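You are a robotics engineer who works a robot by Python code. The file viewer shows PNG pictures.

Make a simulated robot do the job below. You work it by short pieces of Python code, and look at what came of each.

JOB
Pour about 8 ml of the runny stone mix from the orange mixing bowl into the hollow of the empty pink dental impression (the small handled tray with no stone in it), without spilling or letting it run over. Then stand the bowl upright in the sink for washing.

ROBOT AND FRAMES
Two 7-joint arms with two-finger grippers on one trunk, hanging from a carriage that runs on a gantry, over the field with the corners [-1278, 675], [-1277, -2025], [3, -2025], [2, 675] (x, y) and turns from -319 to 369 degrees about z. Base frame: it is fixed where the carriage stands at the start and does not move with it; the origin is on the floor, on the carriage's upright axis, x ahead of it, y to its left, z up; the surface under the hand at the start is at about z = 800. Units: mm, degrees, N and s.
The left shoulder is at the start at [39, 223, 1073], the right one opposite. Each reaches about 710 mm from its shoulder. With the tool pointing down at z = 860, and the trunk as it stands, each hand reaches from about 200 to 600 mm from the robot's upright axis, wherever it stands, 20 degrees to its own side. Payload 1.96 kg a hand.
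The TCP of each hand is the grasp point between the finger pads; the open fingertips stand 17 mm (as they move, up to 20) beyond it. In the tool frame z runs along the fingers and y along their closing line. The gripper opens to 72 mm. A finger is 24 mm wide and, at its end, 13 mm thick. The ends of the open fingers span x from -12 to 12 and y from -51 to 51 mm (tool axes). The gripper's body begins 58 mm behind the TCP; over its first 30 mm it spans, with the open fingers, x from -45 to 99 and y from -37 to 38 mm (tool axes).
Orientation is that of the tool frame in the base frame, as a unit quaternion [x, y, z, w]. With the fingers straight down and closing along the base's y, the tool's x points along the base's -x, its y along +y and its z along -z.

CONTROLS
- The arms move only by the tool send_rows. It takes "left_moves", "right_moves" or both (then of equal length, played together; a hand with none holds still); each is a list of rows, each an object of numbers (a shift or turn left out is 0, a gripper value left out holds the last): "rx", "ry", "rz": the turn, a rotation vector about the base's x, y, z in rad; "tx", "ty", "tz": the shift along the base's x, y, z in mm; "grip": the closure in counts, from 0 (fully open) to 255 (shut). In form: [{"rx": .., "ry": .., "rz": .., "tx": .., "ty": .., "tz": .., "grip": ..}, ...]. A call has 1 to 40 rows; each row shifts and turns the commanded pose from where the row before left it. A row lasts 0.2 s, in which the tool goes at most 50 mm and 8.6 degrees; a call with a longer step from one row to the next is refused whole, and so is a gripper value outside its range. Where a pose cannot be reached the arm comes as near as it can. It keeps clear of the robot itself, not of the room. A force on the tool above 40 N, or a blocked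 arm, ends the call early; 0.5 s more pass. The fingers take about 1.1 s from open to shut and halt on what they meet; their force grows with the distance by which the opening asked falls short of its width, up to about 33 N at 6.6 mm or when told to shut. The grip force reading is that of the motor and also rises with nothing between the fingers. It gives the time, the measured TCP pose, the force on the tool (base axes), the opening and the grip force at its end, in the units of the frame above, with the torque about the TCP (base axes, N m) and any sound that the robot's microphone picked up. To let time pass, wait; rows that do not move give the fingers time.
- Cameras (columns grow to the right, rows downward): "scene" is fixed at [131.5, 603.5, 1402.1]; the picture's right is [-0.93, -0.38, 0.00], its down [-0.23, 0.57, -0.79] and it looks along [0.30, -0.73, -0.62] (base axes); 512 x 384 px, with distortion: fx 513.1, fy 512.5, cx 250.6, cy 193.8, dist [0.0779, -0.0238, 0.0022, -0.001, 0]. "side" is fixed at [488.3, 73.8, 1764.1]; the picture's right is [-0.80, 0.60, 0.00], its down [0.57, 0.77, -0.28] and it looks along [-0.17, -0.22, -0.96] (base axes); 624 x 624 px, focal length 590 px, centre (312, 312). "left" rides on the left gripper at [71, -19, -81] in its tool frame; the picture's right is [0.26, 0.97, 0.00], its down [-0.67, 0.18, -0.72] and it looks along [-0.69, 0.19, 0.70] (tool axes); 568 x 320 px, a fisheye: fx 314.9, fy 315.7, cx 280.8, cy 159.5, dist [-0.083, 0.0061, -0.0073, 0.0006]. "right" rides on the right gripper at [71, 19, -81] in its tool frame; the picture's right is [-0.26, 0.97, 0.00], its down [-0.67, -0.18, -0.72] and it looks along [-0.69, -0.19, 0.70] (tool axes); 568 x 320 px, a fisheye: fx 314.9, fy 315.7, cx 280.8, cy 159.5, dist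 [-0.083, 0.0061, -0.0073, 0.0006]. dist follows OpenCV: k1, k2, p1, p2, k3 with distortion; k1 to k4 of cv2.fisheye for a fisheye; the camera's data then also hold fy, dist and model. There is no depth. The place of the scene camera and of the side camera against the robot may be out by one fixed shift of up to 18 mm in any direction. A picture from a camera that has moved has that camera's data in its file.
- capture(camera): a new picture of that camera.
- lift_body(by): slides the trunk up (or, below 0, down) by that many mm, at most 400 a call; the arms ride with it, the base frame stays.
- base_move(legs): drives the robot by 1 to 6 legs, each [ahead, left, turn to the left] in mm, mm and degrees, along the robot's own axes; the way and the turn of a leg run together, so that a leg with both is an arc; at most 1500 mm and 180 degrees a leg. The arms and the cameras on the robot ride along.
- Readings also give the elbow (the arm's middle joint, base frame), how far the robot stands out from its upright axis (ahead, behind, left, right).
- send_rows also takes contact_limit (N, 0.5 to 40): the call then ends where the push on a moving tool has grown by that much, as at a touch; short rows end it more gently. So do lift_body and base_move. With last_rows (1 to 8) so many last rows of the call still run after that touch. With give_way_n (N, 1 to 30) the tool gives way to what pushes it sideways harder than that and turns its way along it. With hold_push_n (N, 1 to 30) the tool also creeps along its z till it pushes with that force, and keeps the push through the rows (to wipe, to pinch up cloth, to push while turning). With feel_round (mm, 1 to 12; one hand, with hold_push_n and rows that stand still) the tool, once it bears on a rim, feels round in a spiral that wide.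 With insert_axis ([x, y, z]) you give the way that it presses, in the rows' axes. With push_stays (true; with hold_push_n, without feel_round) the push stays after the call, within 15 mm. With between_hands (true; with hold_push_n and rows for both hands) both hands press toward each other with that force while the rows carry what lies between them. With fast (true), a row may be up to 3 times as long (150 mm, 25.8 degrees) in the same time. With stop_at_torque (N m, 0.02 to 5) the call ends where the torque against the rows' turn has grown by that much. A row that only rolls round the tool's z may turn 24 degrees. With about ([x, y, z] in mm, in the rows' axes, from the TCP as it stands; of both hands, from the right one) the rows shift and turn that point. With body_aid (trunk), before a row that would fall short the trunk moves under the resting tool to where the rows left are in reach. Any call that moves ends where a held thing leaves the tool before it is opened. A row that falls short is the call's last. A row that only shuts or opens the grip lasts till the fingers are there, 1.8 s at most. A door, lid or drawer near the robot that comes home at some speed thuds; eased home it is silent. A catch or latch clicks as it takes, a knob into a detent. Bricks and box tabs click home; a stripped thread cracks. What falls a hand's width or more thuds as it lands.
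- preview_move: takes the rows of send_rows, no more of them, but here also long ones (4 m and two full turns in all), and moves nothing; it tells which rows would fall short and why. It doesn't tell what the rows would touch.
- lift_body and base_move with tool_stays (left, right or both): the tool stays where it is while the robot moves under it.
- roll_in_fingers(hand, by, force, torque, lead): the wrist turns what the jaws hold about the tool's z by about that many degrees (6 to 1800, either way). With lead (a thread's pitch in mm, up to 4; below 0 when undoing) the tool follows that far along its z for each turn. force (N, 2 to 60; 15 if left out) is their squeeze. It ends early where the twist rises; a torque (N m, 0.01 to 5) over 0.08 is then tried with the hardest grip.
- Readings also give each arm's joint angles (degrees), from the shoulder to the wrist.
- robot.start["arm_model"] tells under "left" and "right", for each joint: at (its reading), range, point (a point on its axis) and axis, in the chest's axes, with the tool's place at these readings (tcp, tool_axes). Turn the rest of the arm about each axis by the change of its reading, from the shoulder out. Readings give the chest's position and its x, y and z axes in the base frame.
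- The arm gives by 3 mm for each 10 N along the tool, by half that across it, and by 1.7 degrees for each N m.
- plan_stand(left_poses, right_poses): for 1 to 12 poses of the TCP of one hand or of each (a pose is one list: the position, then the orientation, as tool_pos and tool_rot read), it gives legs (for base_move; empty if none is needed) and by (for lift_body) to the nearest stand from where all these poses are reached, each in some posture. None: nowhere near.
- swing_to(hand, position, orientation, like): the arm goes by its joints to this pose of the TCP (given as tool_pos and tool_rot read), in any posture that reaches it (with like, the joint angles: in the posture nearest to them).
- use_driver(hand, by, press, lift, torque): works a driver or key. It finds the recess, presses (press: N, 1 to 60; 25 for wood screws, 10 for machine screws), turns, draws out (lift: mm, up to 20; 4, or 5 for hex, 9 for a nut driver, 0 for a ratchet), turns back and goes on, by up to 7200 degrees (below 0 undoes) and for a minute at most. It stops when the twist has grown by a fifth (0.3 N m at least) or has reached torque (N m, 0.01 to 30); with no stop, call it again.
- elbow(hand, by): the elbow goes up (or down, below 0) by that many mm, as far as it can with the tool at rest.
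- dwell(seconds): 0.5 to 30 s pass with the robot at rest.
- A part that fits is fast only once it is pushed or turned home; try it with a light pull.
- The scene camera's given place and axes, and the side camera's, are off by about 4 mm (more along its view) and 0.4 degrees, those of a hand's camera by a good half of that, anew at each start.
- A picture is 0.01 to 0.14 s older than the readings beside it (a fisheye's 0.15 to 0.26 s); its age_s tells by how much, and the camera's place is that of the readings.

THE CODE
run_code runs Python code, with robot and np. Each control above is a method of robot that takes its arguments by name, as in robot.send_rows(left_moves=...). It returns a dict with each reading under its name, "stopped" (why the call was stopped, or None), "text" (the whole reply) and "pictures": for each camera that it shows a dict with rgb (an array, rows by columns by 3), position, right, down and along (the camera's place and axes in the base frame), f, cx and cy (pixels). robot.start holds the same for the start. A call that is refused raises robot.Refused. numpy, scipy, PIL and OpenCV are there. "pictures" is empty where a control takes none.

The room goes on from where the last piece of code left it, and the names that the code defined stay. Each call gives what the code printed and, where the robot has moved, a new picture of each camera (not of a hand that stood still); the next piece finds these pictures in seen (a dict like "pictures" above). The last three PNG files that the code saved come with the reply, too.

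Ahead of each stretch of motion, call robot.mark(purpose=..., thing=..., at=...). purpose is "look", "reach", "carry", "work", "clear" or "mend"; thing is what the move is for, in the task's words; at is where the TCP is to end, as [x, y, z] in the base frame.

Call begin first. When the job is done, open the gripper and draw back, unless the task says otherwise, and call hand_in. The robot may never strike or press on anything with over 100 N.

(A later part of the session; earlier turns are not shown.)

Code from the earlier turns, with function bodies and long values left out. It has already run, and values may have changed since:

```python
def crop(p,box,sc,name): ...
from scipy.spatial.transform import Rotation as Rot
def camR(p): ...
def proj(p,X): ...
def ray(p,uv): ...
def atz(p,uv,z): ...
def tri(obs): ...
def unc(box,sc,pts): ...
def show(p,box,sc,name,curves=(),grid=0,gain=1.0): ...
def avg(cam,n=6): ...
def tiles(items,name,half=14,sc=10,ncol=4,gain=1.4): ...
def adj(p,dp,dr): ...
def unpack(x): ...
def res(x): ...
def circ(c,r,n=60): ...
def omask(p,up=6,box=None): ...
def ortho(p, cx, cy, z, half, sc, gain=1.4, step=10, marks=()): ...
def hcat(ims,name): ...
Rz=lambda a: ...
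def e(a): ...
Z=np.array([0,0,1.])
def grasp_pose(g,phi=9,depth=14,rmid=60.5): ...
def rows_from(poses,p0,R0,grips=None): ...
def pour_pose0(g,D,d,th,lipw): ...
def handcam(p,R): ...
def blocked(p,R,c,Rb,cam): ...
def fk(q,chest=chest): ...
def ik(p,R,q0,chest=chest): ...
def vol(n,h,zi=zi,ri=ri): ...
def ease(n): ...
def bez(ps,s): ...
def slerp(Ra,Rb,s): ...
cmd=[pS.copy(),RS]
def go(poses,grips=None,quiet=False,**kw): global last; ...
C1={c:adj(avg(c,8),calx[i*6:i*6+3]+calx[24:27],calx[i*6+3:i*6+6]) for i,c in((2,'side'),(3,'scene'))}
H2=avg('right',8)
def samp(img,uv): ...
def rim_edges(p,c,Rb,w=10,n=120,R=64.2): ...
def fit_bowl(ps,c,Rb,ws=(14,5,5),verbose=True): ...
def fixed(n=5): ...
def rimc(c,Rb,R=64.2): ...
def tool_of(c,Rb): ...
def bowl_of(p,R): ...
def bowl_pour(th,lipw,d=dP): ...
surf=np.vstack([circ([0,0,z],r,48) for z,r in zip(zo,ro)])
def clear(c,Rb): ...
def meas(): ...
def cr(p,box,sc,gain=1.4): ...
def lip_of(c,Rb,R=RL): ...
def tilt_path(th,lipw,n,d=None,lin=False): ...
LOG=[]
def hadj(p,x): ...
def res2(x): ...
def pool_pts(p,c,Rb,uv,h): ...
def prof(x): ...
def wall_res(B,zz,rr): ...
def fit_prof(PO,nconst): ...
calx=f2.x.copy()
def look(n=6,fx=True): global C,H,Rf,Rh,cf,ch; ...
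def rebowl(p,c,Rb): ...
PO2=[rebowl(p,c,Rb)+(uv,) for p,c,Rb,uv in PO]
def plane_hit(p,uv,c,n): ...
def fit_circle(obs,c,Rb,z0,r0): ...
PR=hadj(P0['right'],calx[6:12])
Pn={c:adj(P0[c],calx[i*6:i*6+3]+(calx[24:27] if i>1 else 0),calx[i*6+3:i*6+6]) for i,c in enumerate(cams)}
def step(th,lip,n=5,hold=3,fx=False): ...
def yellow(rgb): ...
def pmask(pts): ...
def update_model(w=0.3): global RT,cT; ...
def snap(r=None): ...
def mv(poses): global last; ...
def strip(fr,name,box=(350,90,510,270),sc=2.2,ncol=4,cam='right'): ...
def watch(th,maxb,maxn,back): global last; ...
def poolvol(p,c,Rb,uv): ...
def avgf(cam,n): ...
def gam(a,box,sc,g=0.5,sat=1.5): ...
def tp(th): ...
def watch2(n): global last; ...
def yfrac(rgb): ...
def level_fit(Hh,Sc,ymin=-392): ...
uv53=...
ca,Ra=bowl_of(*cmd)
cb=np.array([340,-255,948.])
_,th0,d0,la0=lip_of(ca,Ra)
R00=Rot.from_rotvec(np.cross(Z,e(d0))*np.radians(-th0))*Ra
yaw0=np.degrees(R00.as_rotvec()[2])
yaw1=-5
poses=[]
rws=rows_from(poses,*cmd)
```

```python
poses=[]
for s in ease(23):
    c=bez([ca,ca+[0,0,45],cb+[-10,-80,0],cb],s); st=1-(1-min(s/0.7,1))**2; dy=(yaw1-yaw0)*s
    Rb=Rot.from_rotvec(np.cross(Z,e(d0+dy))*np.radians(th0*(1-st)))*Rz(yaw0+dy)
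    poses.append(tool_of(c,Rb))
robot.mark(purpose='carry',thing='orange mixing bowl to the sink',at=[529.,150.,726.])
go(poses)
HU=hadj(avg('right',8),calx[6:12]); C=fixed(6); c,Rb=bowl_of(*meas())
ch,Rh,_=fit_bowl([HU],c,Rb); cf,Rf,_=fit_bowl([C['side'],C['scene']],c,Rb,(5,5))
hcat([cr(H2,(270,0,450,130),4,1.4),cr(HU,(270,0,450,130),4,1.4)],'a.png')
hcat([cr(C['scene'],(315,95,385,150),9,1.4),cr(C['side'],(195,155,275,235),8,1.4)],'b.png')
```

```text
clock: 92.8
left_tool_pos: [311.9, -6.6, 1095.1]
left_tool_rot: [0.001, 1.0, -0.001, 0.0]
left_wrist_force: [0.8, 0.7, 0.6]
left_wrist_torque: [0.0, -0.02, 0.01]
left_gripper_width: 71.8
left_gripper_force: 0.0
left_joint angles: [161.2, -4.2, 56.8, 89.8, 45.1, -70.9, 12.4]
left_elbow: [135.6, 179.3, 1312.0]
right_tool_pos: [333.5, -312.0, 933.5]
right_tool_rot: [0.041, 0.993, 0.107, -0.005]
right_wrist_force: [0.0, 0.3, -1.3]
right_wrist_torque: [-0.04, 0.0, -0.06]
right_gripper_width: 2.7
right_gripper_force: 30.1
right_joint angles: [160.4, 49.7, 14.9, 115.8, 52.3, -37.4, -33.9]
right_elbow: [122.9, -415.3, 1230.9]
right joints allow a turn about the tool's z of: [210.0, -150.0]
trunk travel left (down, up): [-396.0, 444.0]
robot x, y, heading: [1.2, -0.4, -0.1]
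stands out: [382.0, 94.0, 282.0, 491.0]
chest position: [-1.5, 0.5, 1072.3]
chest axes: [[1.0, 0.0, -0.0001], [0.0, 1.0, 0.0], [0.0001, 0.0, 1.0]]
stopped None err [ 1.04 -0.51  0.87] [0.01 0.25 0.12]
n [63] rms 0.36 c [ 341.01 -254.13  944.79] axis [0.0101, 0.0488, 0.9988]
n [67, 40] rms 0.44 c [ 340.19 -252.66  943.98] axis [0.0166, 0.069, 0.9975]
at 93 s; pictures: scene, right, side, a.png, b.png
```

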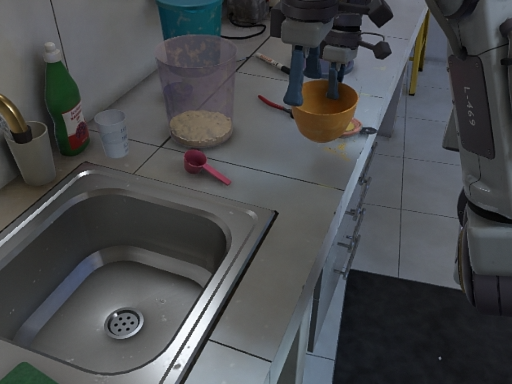

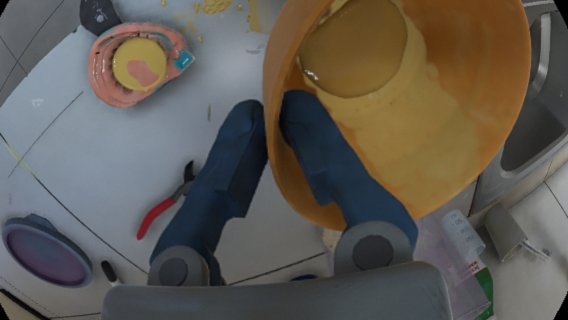

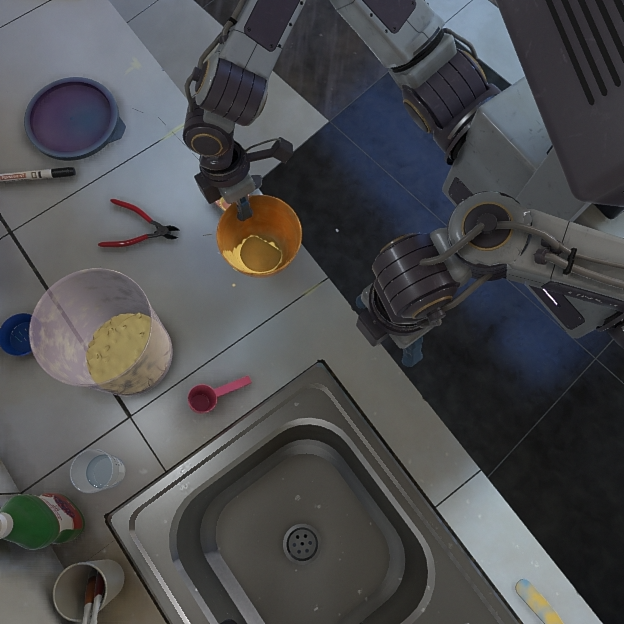

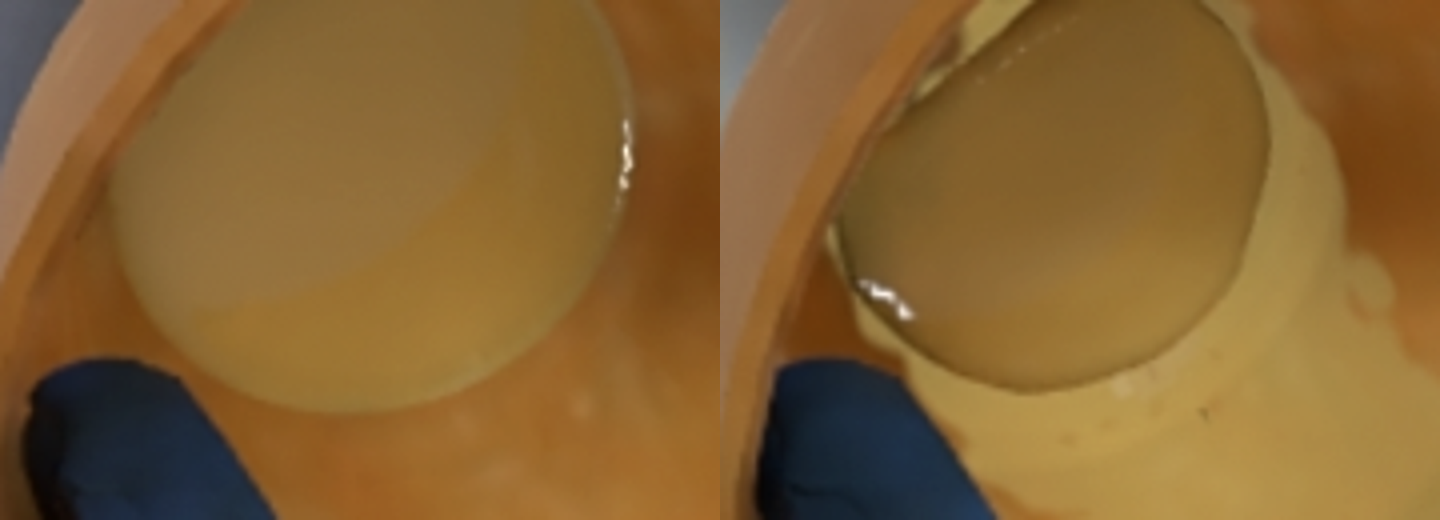

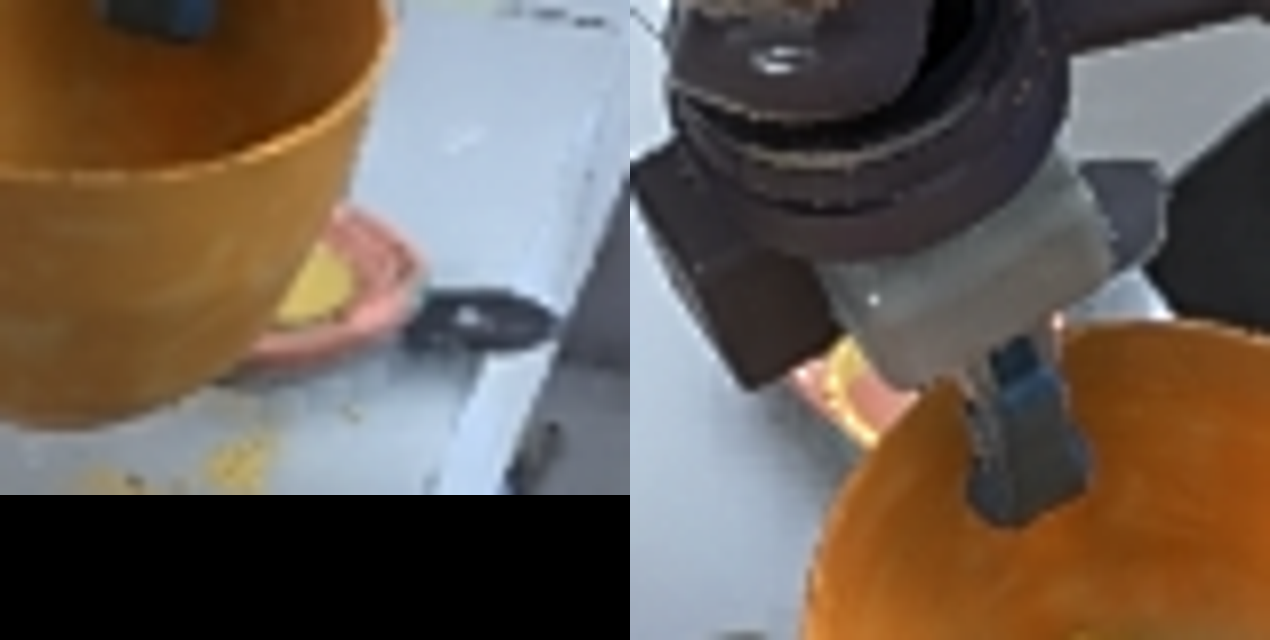

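```python
cr(HU,(50,0,240,140),7,1.4).save('a.png')
hcat([ortho(HU,312,-390,814,50,6.5,gain=1.4),ortho(LOG[-1]['C']['scene'],312,-390,814,50,6.5,gain=1.4)],'b.png')
```

```text
at 93 s; pictures: a.png, b.png
```

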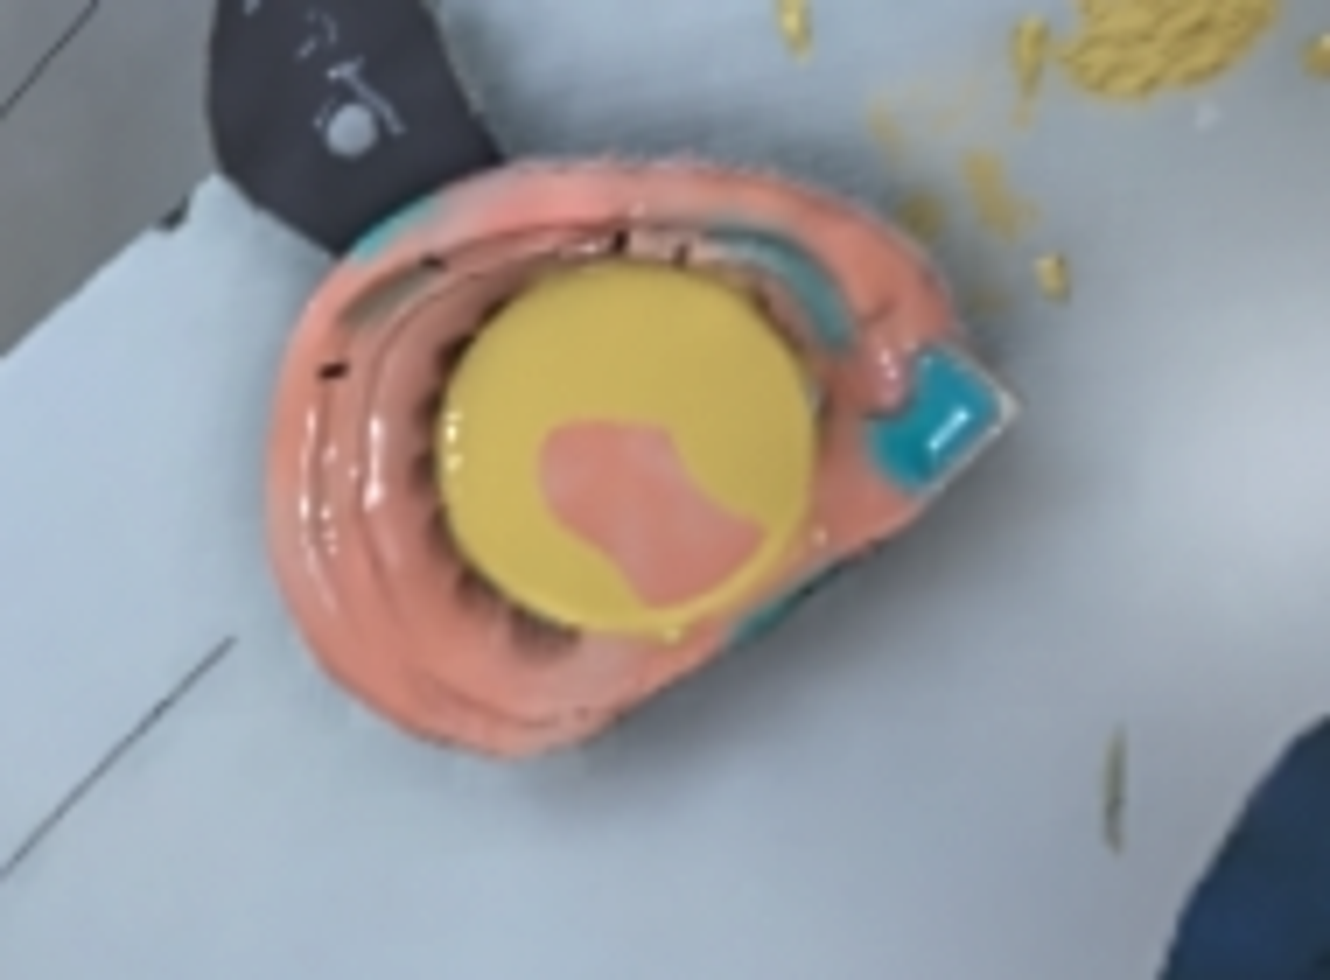

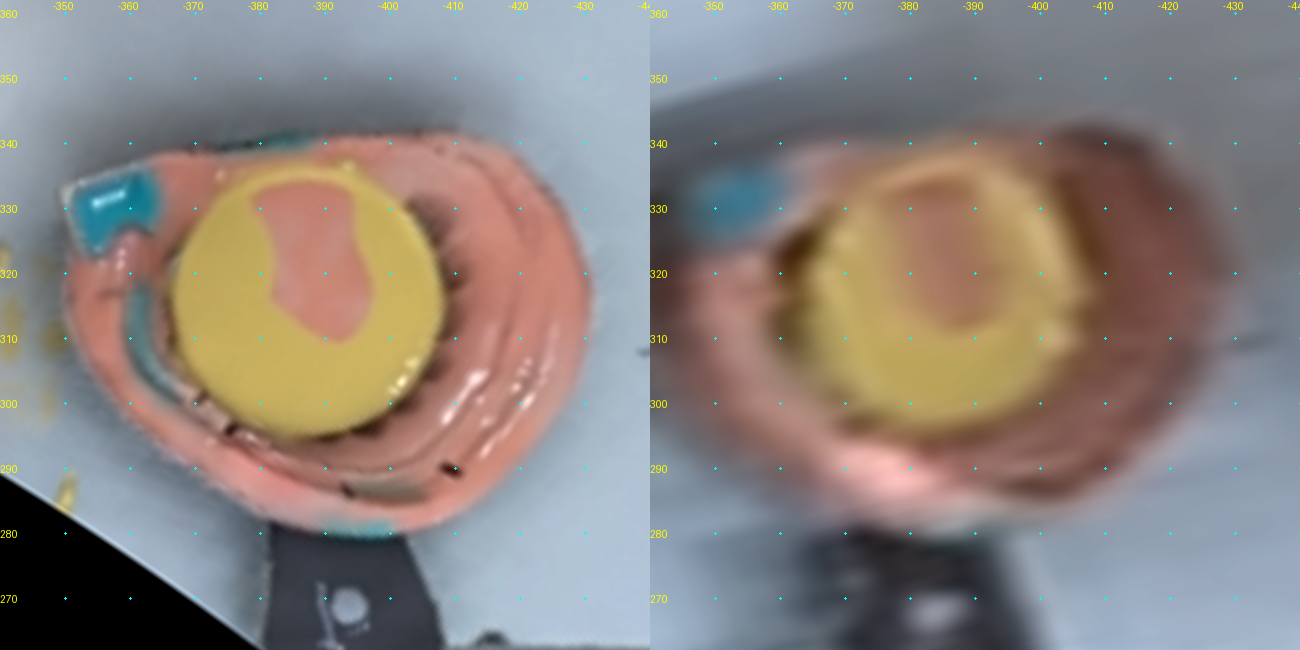

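```python
update_model(0.2)
SB=np.array([503,200,649+85.]); RSB=Rz(30)
pp,Rp=tool_of(SB,RSB); print(pp,pp-Rp.apply([0,0,173]))
print(robot.plan_stand(right_poses=[[float(v) for v in np.r_[pp,Rp.as_quat()]],[float(v) for v in np.r_[pp+Z*200,Rp.as_quat()]]])['text'])
robot.mark(purpose='carry',thing='orange mixing bowl to the sink',at=[float(v) for v in pp])
last=robot.base_move(legs=[[0,180,35]]); print(last['text'])
cmd[0],cmd[1]=meas()
HV=hadj(avg('right',6),calx[6:12]); C=fixed(6); c,Rb=bowl_of(*meas()); print(c,Rb.apply(Z).round(3).tolist(),Rb.as_rotvec(degrees=True))
ch,Rh,_=fit_bowl([HV],c,Rb); cf,Rf,_=fit_bowl([HV,C['side'],C['scene']],ch,Rh,(6,5,5))
hcat([cr(H2,(270,0,450,130),4,1.4),cr(HV,(270,0,450,130),4,1.4)],'a.png')
```

```text
[529.98 148.66 719.97] [554.52 110.83 886.99]
legs: [[0.0, 0.0, 60.0]]
by: 0.0
clock: 95.0
left_tool_pos: [208.7, 342.7, 1095.2]
left_tool_rot: [-0.292, 0.956, 0.0, 0.001]
left_wrist_force: [-0.4, -0.5, -0.9]
left_wrist_torque: [-0.04, -0.01, 0.02]
left_gripper_width: 71.8
left_gripper_force: 0.0
left_joint angles: [161.2, -4.2, 56.8, 89.8, 45.1, -70.9, 12.4]
left_elbow: [-41.0, 399.4, 1312.6]
right_tool_pos: [396.6, 99.7, 933.9]
right_tool_rot: [-0.251, 0.962, 0.102, -0.035]
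right_wrist_force: [0.1, 0.1, -0.9]
right_wrist_torque: [-0.06, -0.03, -0.01]
right_gripper_width: 2.7
right_gripper_force: 30.3
right_joint angles: [160.5, 49.7, 14.9, 115.9, 52.3, -37.4, -33.8]
right_elbow: [281.7, -105.5, 1225.8]
trunk travel left (down, up): [-396.0, 444.0]
robot x, y, heading: [-54.4, 171.0, 34.1]
stands out: [382.0, 94.0, 282.0, 491.0]
chest position: [-54.6, 172.4, 1072.9]
chest axes: [[0.8286, 0.5599, 0.0], [-0.5599, 0.8286, 0.0003], [0.0001, -0.0003, 1.0]]
[370.19 152.01 945.13] [-0.02, 0.044, 0.999] [-2.74 -0.51 29.07]
n [57] rms 0.28 c [371.57 155.18 944.01] axis [-0.0199, 0.0517, 0.9985]
n [58, 79, 36] rms 0.47 c [371.3  154.52 943.75] axis [-0.0222, 0.0427, 0.9988]
at 95 s; pictures: scene, right, left, side, a.png
```

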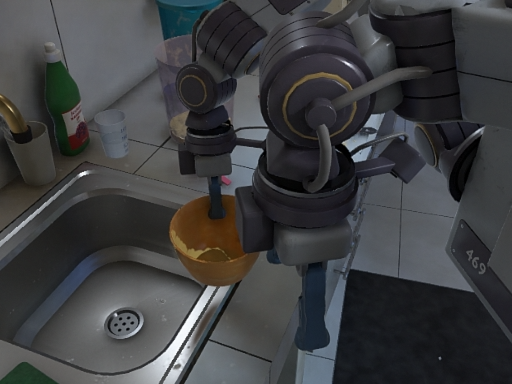

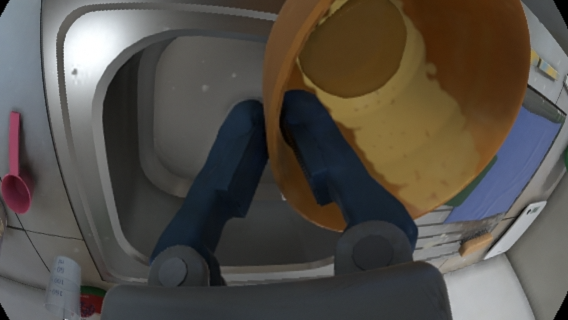

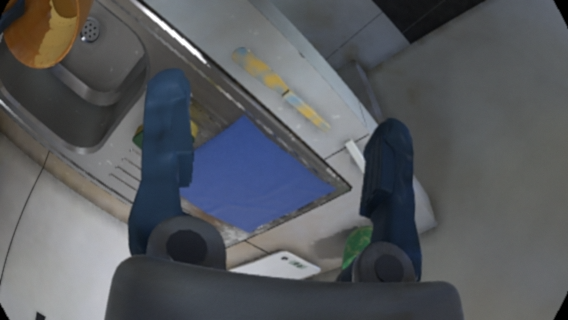

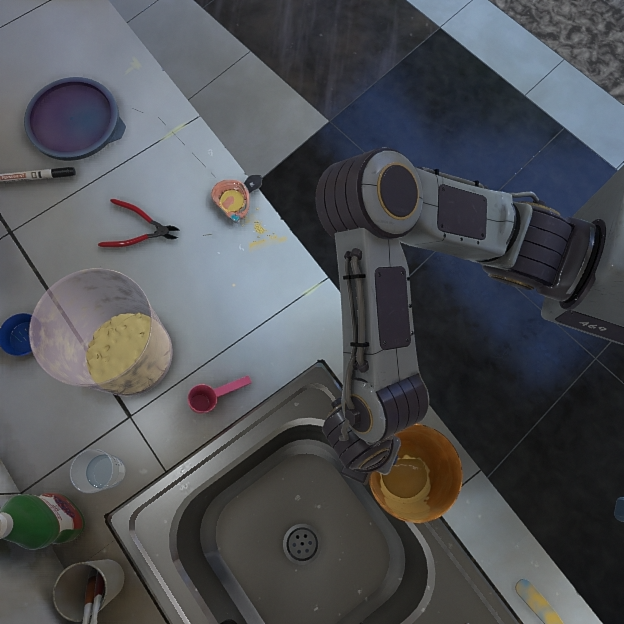

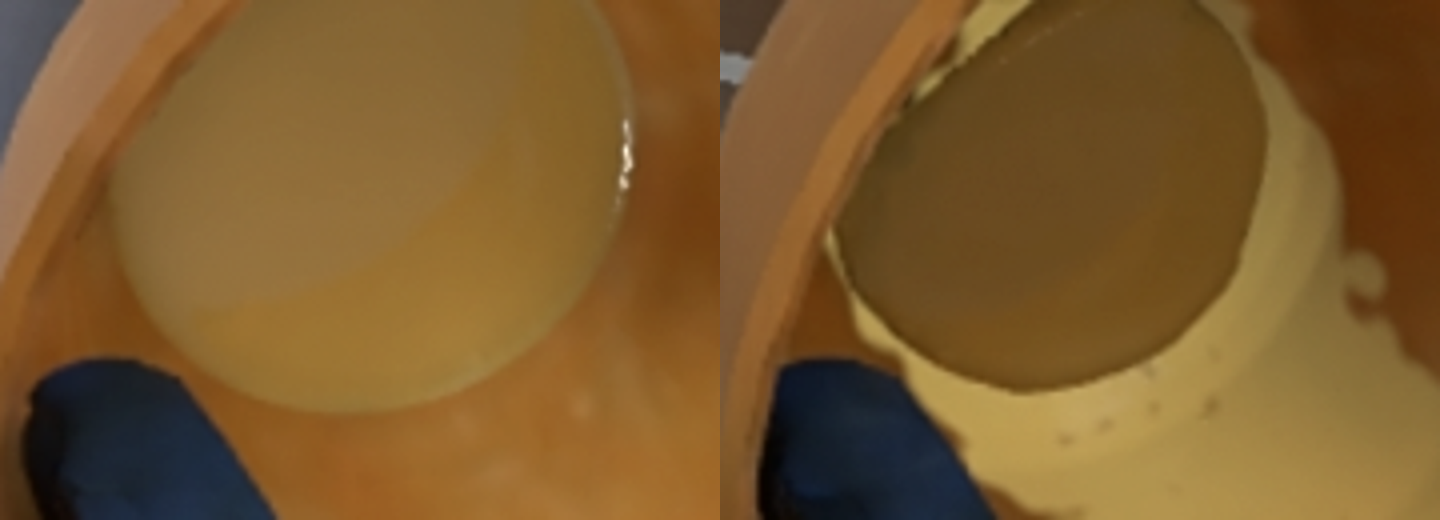

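```python
update_model(0.5)
print(robot.preview_move(right_moves=[dict(tx=184.,ty=-154.)])['text'],'|',robot.preview_move(right_moves=[dict(tx=250.,ty=40.)])['text'])
ca,Ra=bowl_of(*cmd); SB=np.array([503,200,649+85.]); RSB=Rz(35); top=SB+Z*12
poses=[tool_of(bez([ca,[SB[0]-25,SB[1]-8,ca[2]],[SB[0],SB[1],ca[2]],[SB[0],SB[1],870],top],s),slerp(Ra,RSB,min(1,s*1.5))) for s in ease(18)]
body=np.array([[x,y,z] for x in(-45,99) for y in(-38,38) for z in(-58,-90)]+[[125,y,-90] for y in(0,50)],float)
def gap(p,R):
    c,Rb=bowl_of(p,R); Q=np.vstack([c+Rb.apply(surf),p+R.apply(body)])
    q=np.abs(Q[:,:2]-[566,156])-[153-80,163-80]; ins=80-(np.linalg.norm(np.maximum(q,0),axis=1)+np.minimum(q.max(1),0))
    return round(float(np.hypot(np.maximum(ins,0),np.maximum(Q[:,2]-804,0)).min()))
gaps=[gap(*p) for p in poses]; print(gaps)
pv=robot.preview_move(right_moves=rows_from(poses+[tool_of(SB-Z*8,RSB)],*cmd))['text']; print(pv)
if min(gaps)>15 and 'every row is in reach' in pv:
    robot.mark(purpose='carry',thing='orange mixing bowl to the sink',at=[float(v) for v in tool_of(SB,RSB)[0]])
    go(poses)
    HV=hadj(avg('right',4),calx[6:12]); C=fixed(4); c,Rb=bowl_of(*meas())
    ch,Rh,_=fit_bowl([HV],c,Rb); cf,Rf,_=fit_bowl([C['side'],C['scene']],ch,Rh,(5,5))
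```

```text
every row is in reach | right hand would fall short: row 1 (row 1: the arm is stretched; short by 37.0 mm and 0.0 degrees; no clear posture reaches the last pose from here; it does with the tool turned by [14.0, -26.0, -6.0] degrees about the base axes; with body_aid the robot looks for a place from which the rows are in reach)
[52, 52, 52, 52, 51, 50, 50, 50, 48, 43, 38, 33, 29, 26, 26, 26, 26, 26]
every row is in reach
clock: 99.0
left_tool_pos: [208.5, 342.7, 1095.2]
left_tool_rot: [-0.292, 0.956, 0.0, 0.0]
left_wrist_force: [-0.1, -0.1, -0.3]
left_wrist_torque: [-0.01, -0.04, -0.01]
left_gripper_width: 71.8
left_gripper_force: 0.1
left_joint angles: [161.2, -4.2, 56.8, 89.8, 45.1, -70.9, 12.4]
left_elbow: [-41.0, 399.4, 1312.6]
right_tool_pos: [533.9, 149.2, 732.2]
right_tool_rot: [-0.299, 0.945, 0.126, -0.043]
right_wrist_force: [0.8, -0.7, -0.9]
right_wrist_torque: [-0.08, -0.03, 0.0]
right_gripper_width: 2.7
right_gripper_force: 29.7
right_joint angles: [95.7, 31.1, 23.9, 53.0, 20.6, -48.7, -42.8]
right_elbow: [367.7, 33.8, 1069.3]
right joints allow a turn about the tool's z of: [260.0, -200.0]
trunk travel left (down, up): [-396.0, 444.0]
robot x, y, heading: [-54.5, 171.4, 34.2]
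stands out: [525.0, 94.0, 282.0, 449.0]
chest position: [-54.7, 172.3, 1072.9]
chest axes: [[0.8284, 0.5602, -0.0001], [-0.5602, 0.8284, 0.0], [0.0001, 0.0, 1.0]]
stopped None err [ 0.47  0.88 -0.48] [-0.09 -0.21 -0.15]
n [56] rms 0.32 c [502.57 199.69 746.9 ] axis [-0.0098, -0.0006, 1.0]
n [91, 61] rms 0.38 c [503.82 200.57 745.19] axis [0.0377, 0.0059, 0.9993]
at 99 s; pictures: scene, right, side
```

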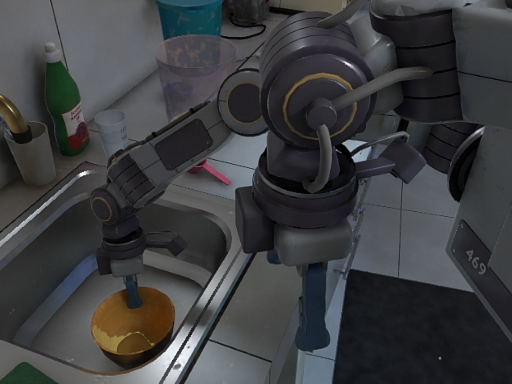

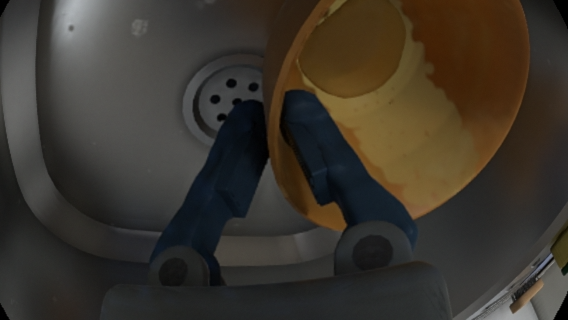

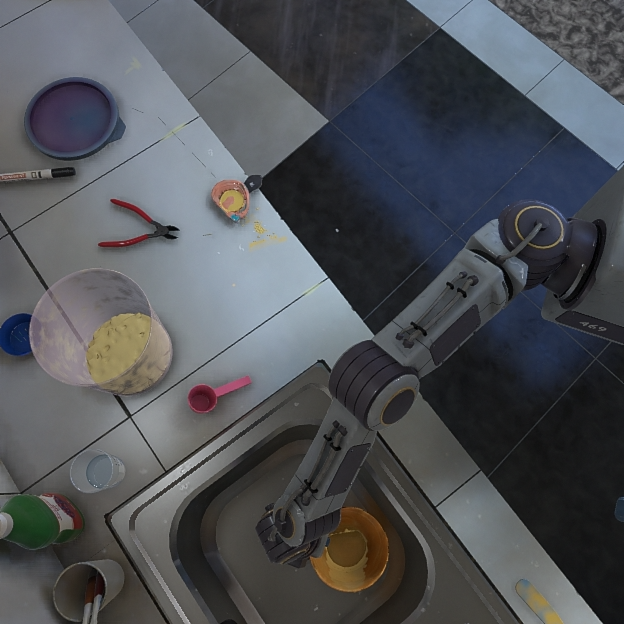

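```python
last=robot.send_rows(right_moves=[dict(tz=-v) for v in(2.5,2.5,2.5,2,1.5,1.5,1.5,1)],contact_limit=1.8); print(last['text'])
cmd[0],cmd[1]=meas()
HV=hadj(avg('right',4),calx[6:12]); C=fixed(4); c,Rb=bowl_of(*meas()); print(c)
ch,Rh,_=fit_bowl([HV],c,Rb); cf,Rf,_=fit_bowl([C['side'],C['scene']],ch,Rh,(5,5))
```

```text
clock: 100.8
left_tool_pos: [208.5, 342.8, 1095.2]
left_tool_rot: [-0.292, 0.956, 0.0, 0.0]
left_wrist_force: [-0.1, 0.2, 0.1]
left_wrist_torque: [0.02, 0.0, 0.01]
left_gripper_width: 71.8
left_gripper_force: 0.0
left_joint angles: [161.2, -4.2, 56.8, 89.8, 45.1, -70.9, 12.4]
left_elbow: [-41.0, 399.4, 1312.6]
right_tool_pos: [534.6, 149.2, 721.9]
right_tool_rot: [-0.299, 0.945, 0.126, -0.043]
right_wrist_force: [-0.6, 0.1, -0.9]
right_wrist_torque: [-0.04, -0.02, -0.01]
right_gripper_width: 2.7
right_gripper_force: 29.6
right_joint angles: [93.2, 30.6, 24.2, 50.4, 19.4, -49.2, -42.5]
right_elbow: [364.7, 38.4, 1059.9]
right joints allow a turn about the tool's z of: [250.0, -200.0]
trunk travel left (down, up): [-396.0, 444.0]
robot x, y, heading: [-54.5, 171.4, 34.2]
stands out: [525.0, 94.0, 282.0, 451.0]
chest position: [-54.7, 172.4, 1072.9]
chest axes: [[0.8283, 0.5603, -0.0001], [-0.5603, 0.8283, 0.0], [0.0001, 0.0, 1.0]]
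stopped in row 6 (right hand): the force on the tool changed by as much as was asked; the commanded pose now lies on the row's line, as far along as the tool got
[504.26 200.98 735.03]
n [59] rms 0.28 c [503.88 199.24 735.85] axis [-0.0036, -0.0111, 0.9999]
n [82, 60] rms 0.42 c [505.12 199.51 735.12] axis [0.0326, -0.0, 0.9995]
at 101 s; pictures: scene, right, side
```

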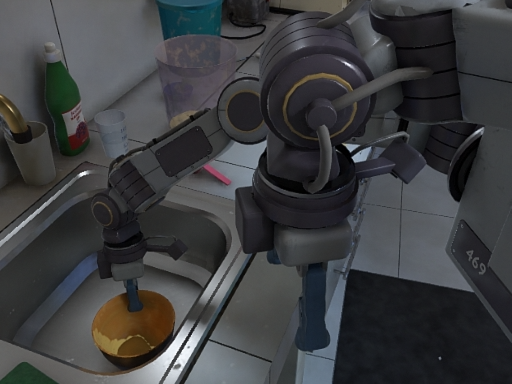

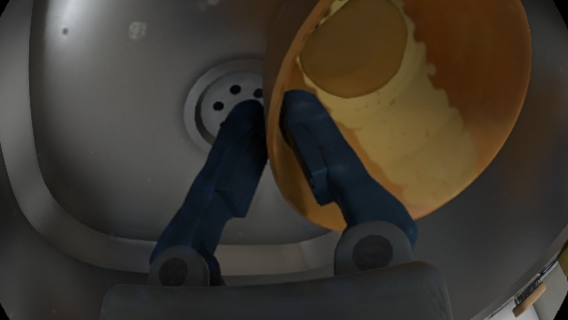

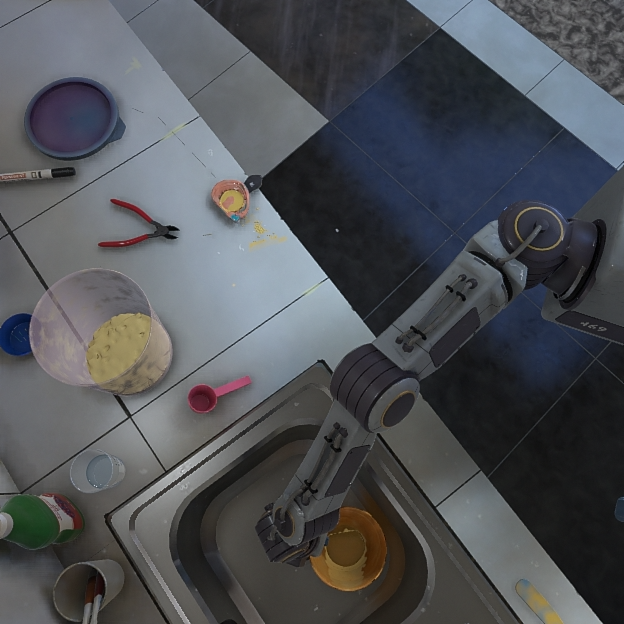

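```python
p0,R0=cmd[0].copy(),cmd[1]; tz=R0.apply([0,0,1]); p1=p0-Z*1.0; pe=np.array([440,85,935.])
poses=[(p1,R0)]*4+[(bez([p1,p1-tz*90,p1-tz*70+Z*140,pe],s),R0) for s in ease(14)]
grips=[245,205,165,130]+[130]*5+[100,65,30,0,0,0,0,0,0]
print(robot.preview_move(right_moves=rows_from(poses,*cmd))['text'])
robot.mark(purpose='clear',thing='orange mixing bowl in the sink',at=[float(v) for v in pe])
go(poses,grips)
C=fixed(8); HV=hadj(avg('right',6),calx[6:12])
cf,Rf,_=fit_bowl([C['side'],C['scene']],cf,Rf,(5,5))
hcat([cr(C['side'],(295,495,405,605),6,1.6),cr(C['scene'],(75,275,185,384),6,1.6)],'a.png')
hcat([cr(C['side'],(150,150,340,380),3.5,1.4),cr(C1['side'],(150,150,340,380),3.5,1.4)],'b.png')
```

```text
every row is in reach
clock: 105.7
left_tool_pos: [208.7, 342.8, 1095.2]
left_tool_rot: [-0.292, 0.956, 0.0, 0.0]
left_wrist_force: [-0.4, 0.1, 0.7]
left_wrist_torque: [0.03, -0.01, -0.01]
left_gripper_width: 71.8
left_gripper_force: 0.1
left_joint angles: [161.2, -4.2, 56.8, 89.8, 45.1, -70.9, 12.4]
left_elbow: [-41.0, 399.4, 1312.6]
right_tool_pos: [439.2, 85.2, 936.7]
right_tool_rot: [-0.297, 0.945, 0.126, -0.046]
right_wrist_force: [-0.1, 0.7, 0.2]
right_wrist_torque: [-0.02, -0.03, 0.01]
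right_gripper_width: 72.1
right_gripper_force: 0.0
right_joint angles: [156.9, 44.4, 6.8, 102.9, 44.4, -47.2, -46.7]
right_elbow: [288.8, -79.2, 1231.5]
right joints allow a turn about the tool's z of: [230.0, -160.0]
trunk travel left (down, up): [-396.0, 444.0]
robot x, y, heading: [-54.5, 171.4, 34.2]
stands out: [412.0, 94.0, 282.0, 472.0]
chest position: [-54.6, 172.4, 1072.7]
chest axes: [[0.8284, 0.5602, 0.0], [-0.5602, 0.8284, 0.0], [0.0, 0.0, 1.0]]
stopped None err [-0.8  0.2  1.7] [-0.11  0.35 -0.17]
n [120, 67] rms 0.37 c [505.31 199.14 734.85] axis [0.0336, -0.0031, 0.9994]
at 106 s; pictures: scene, right, side, a.png, b.png
```

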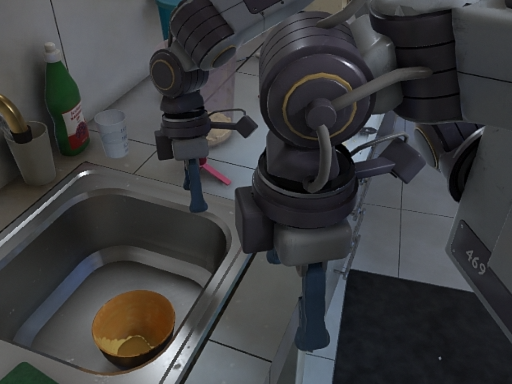

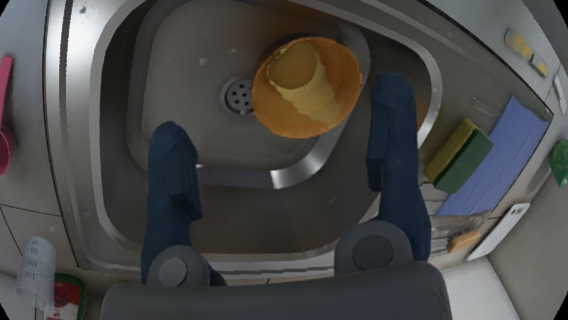

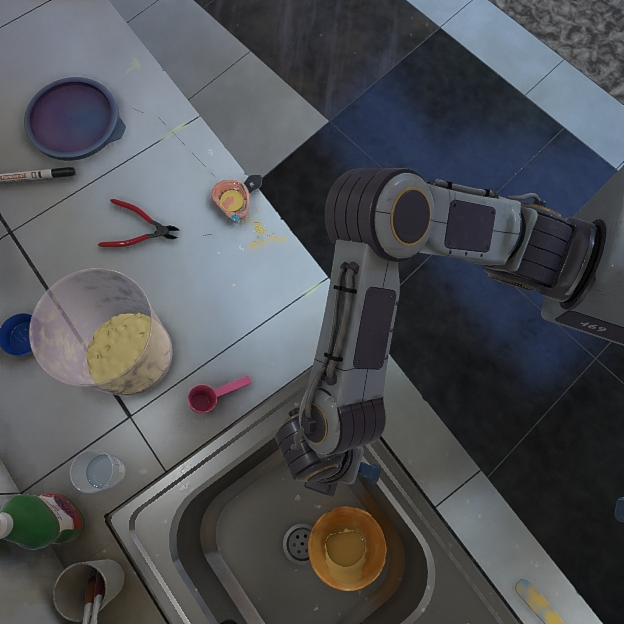

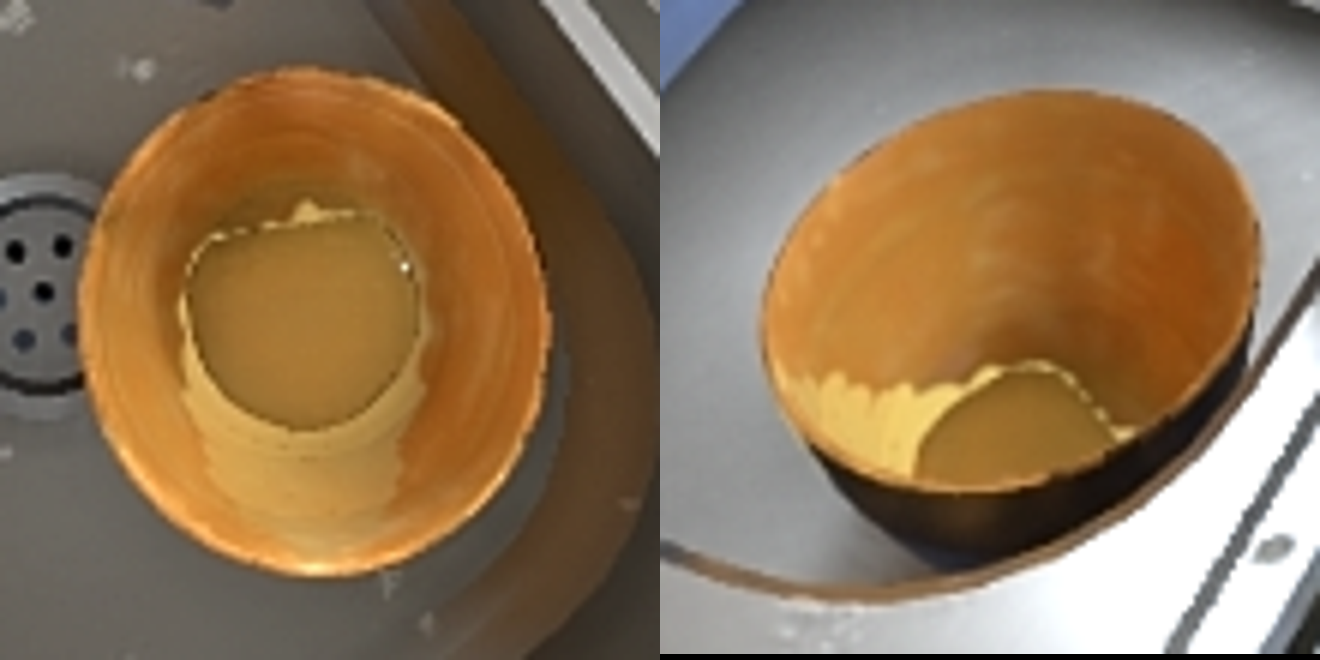

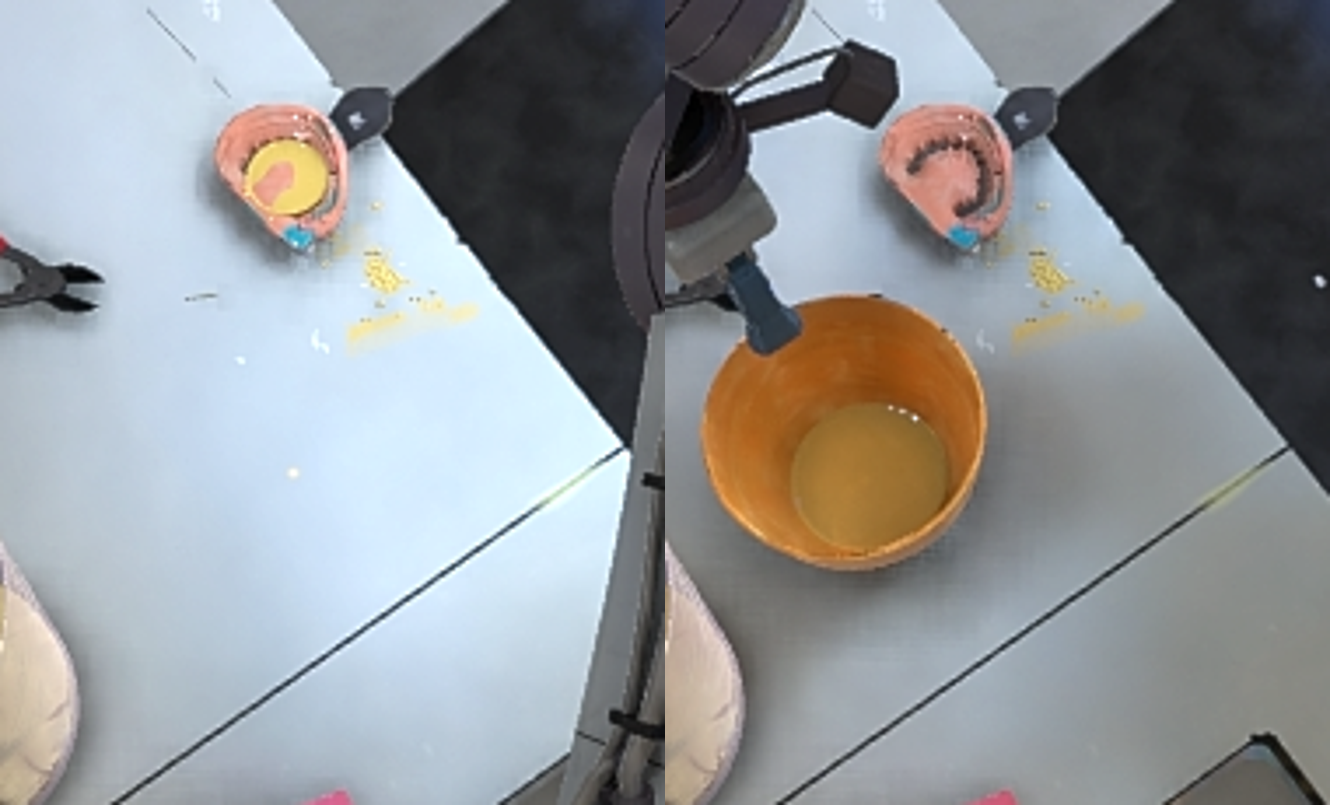

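Request:
hand_in()

```text
Handed in.
```

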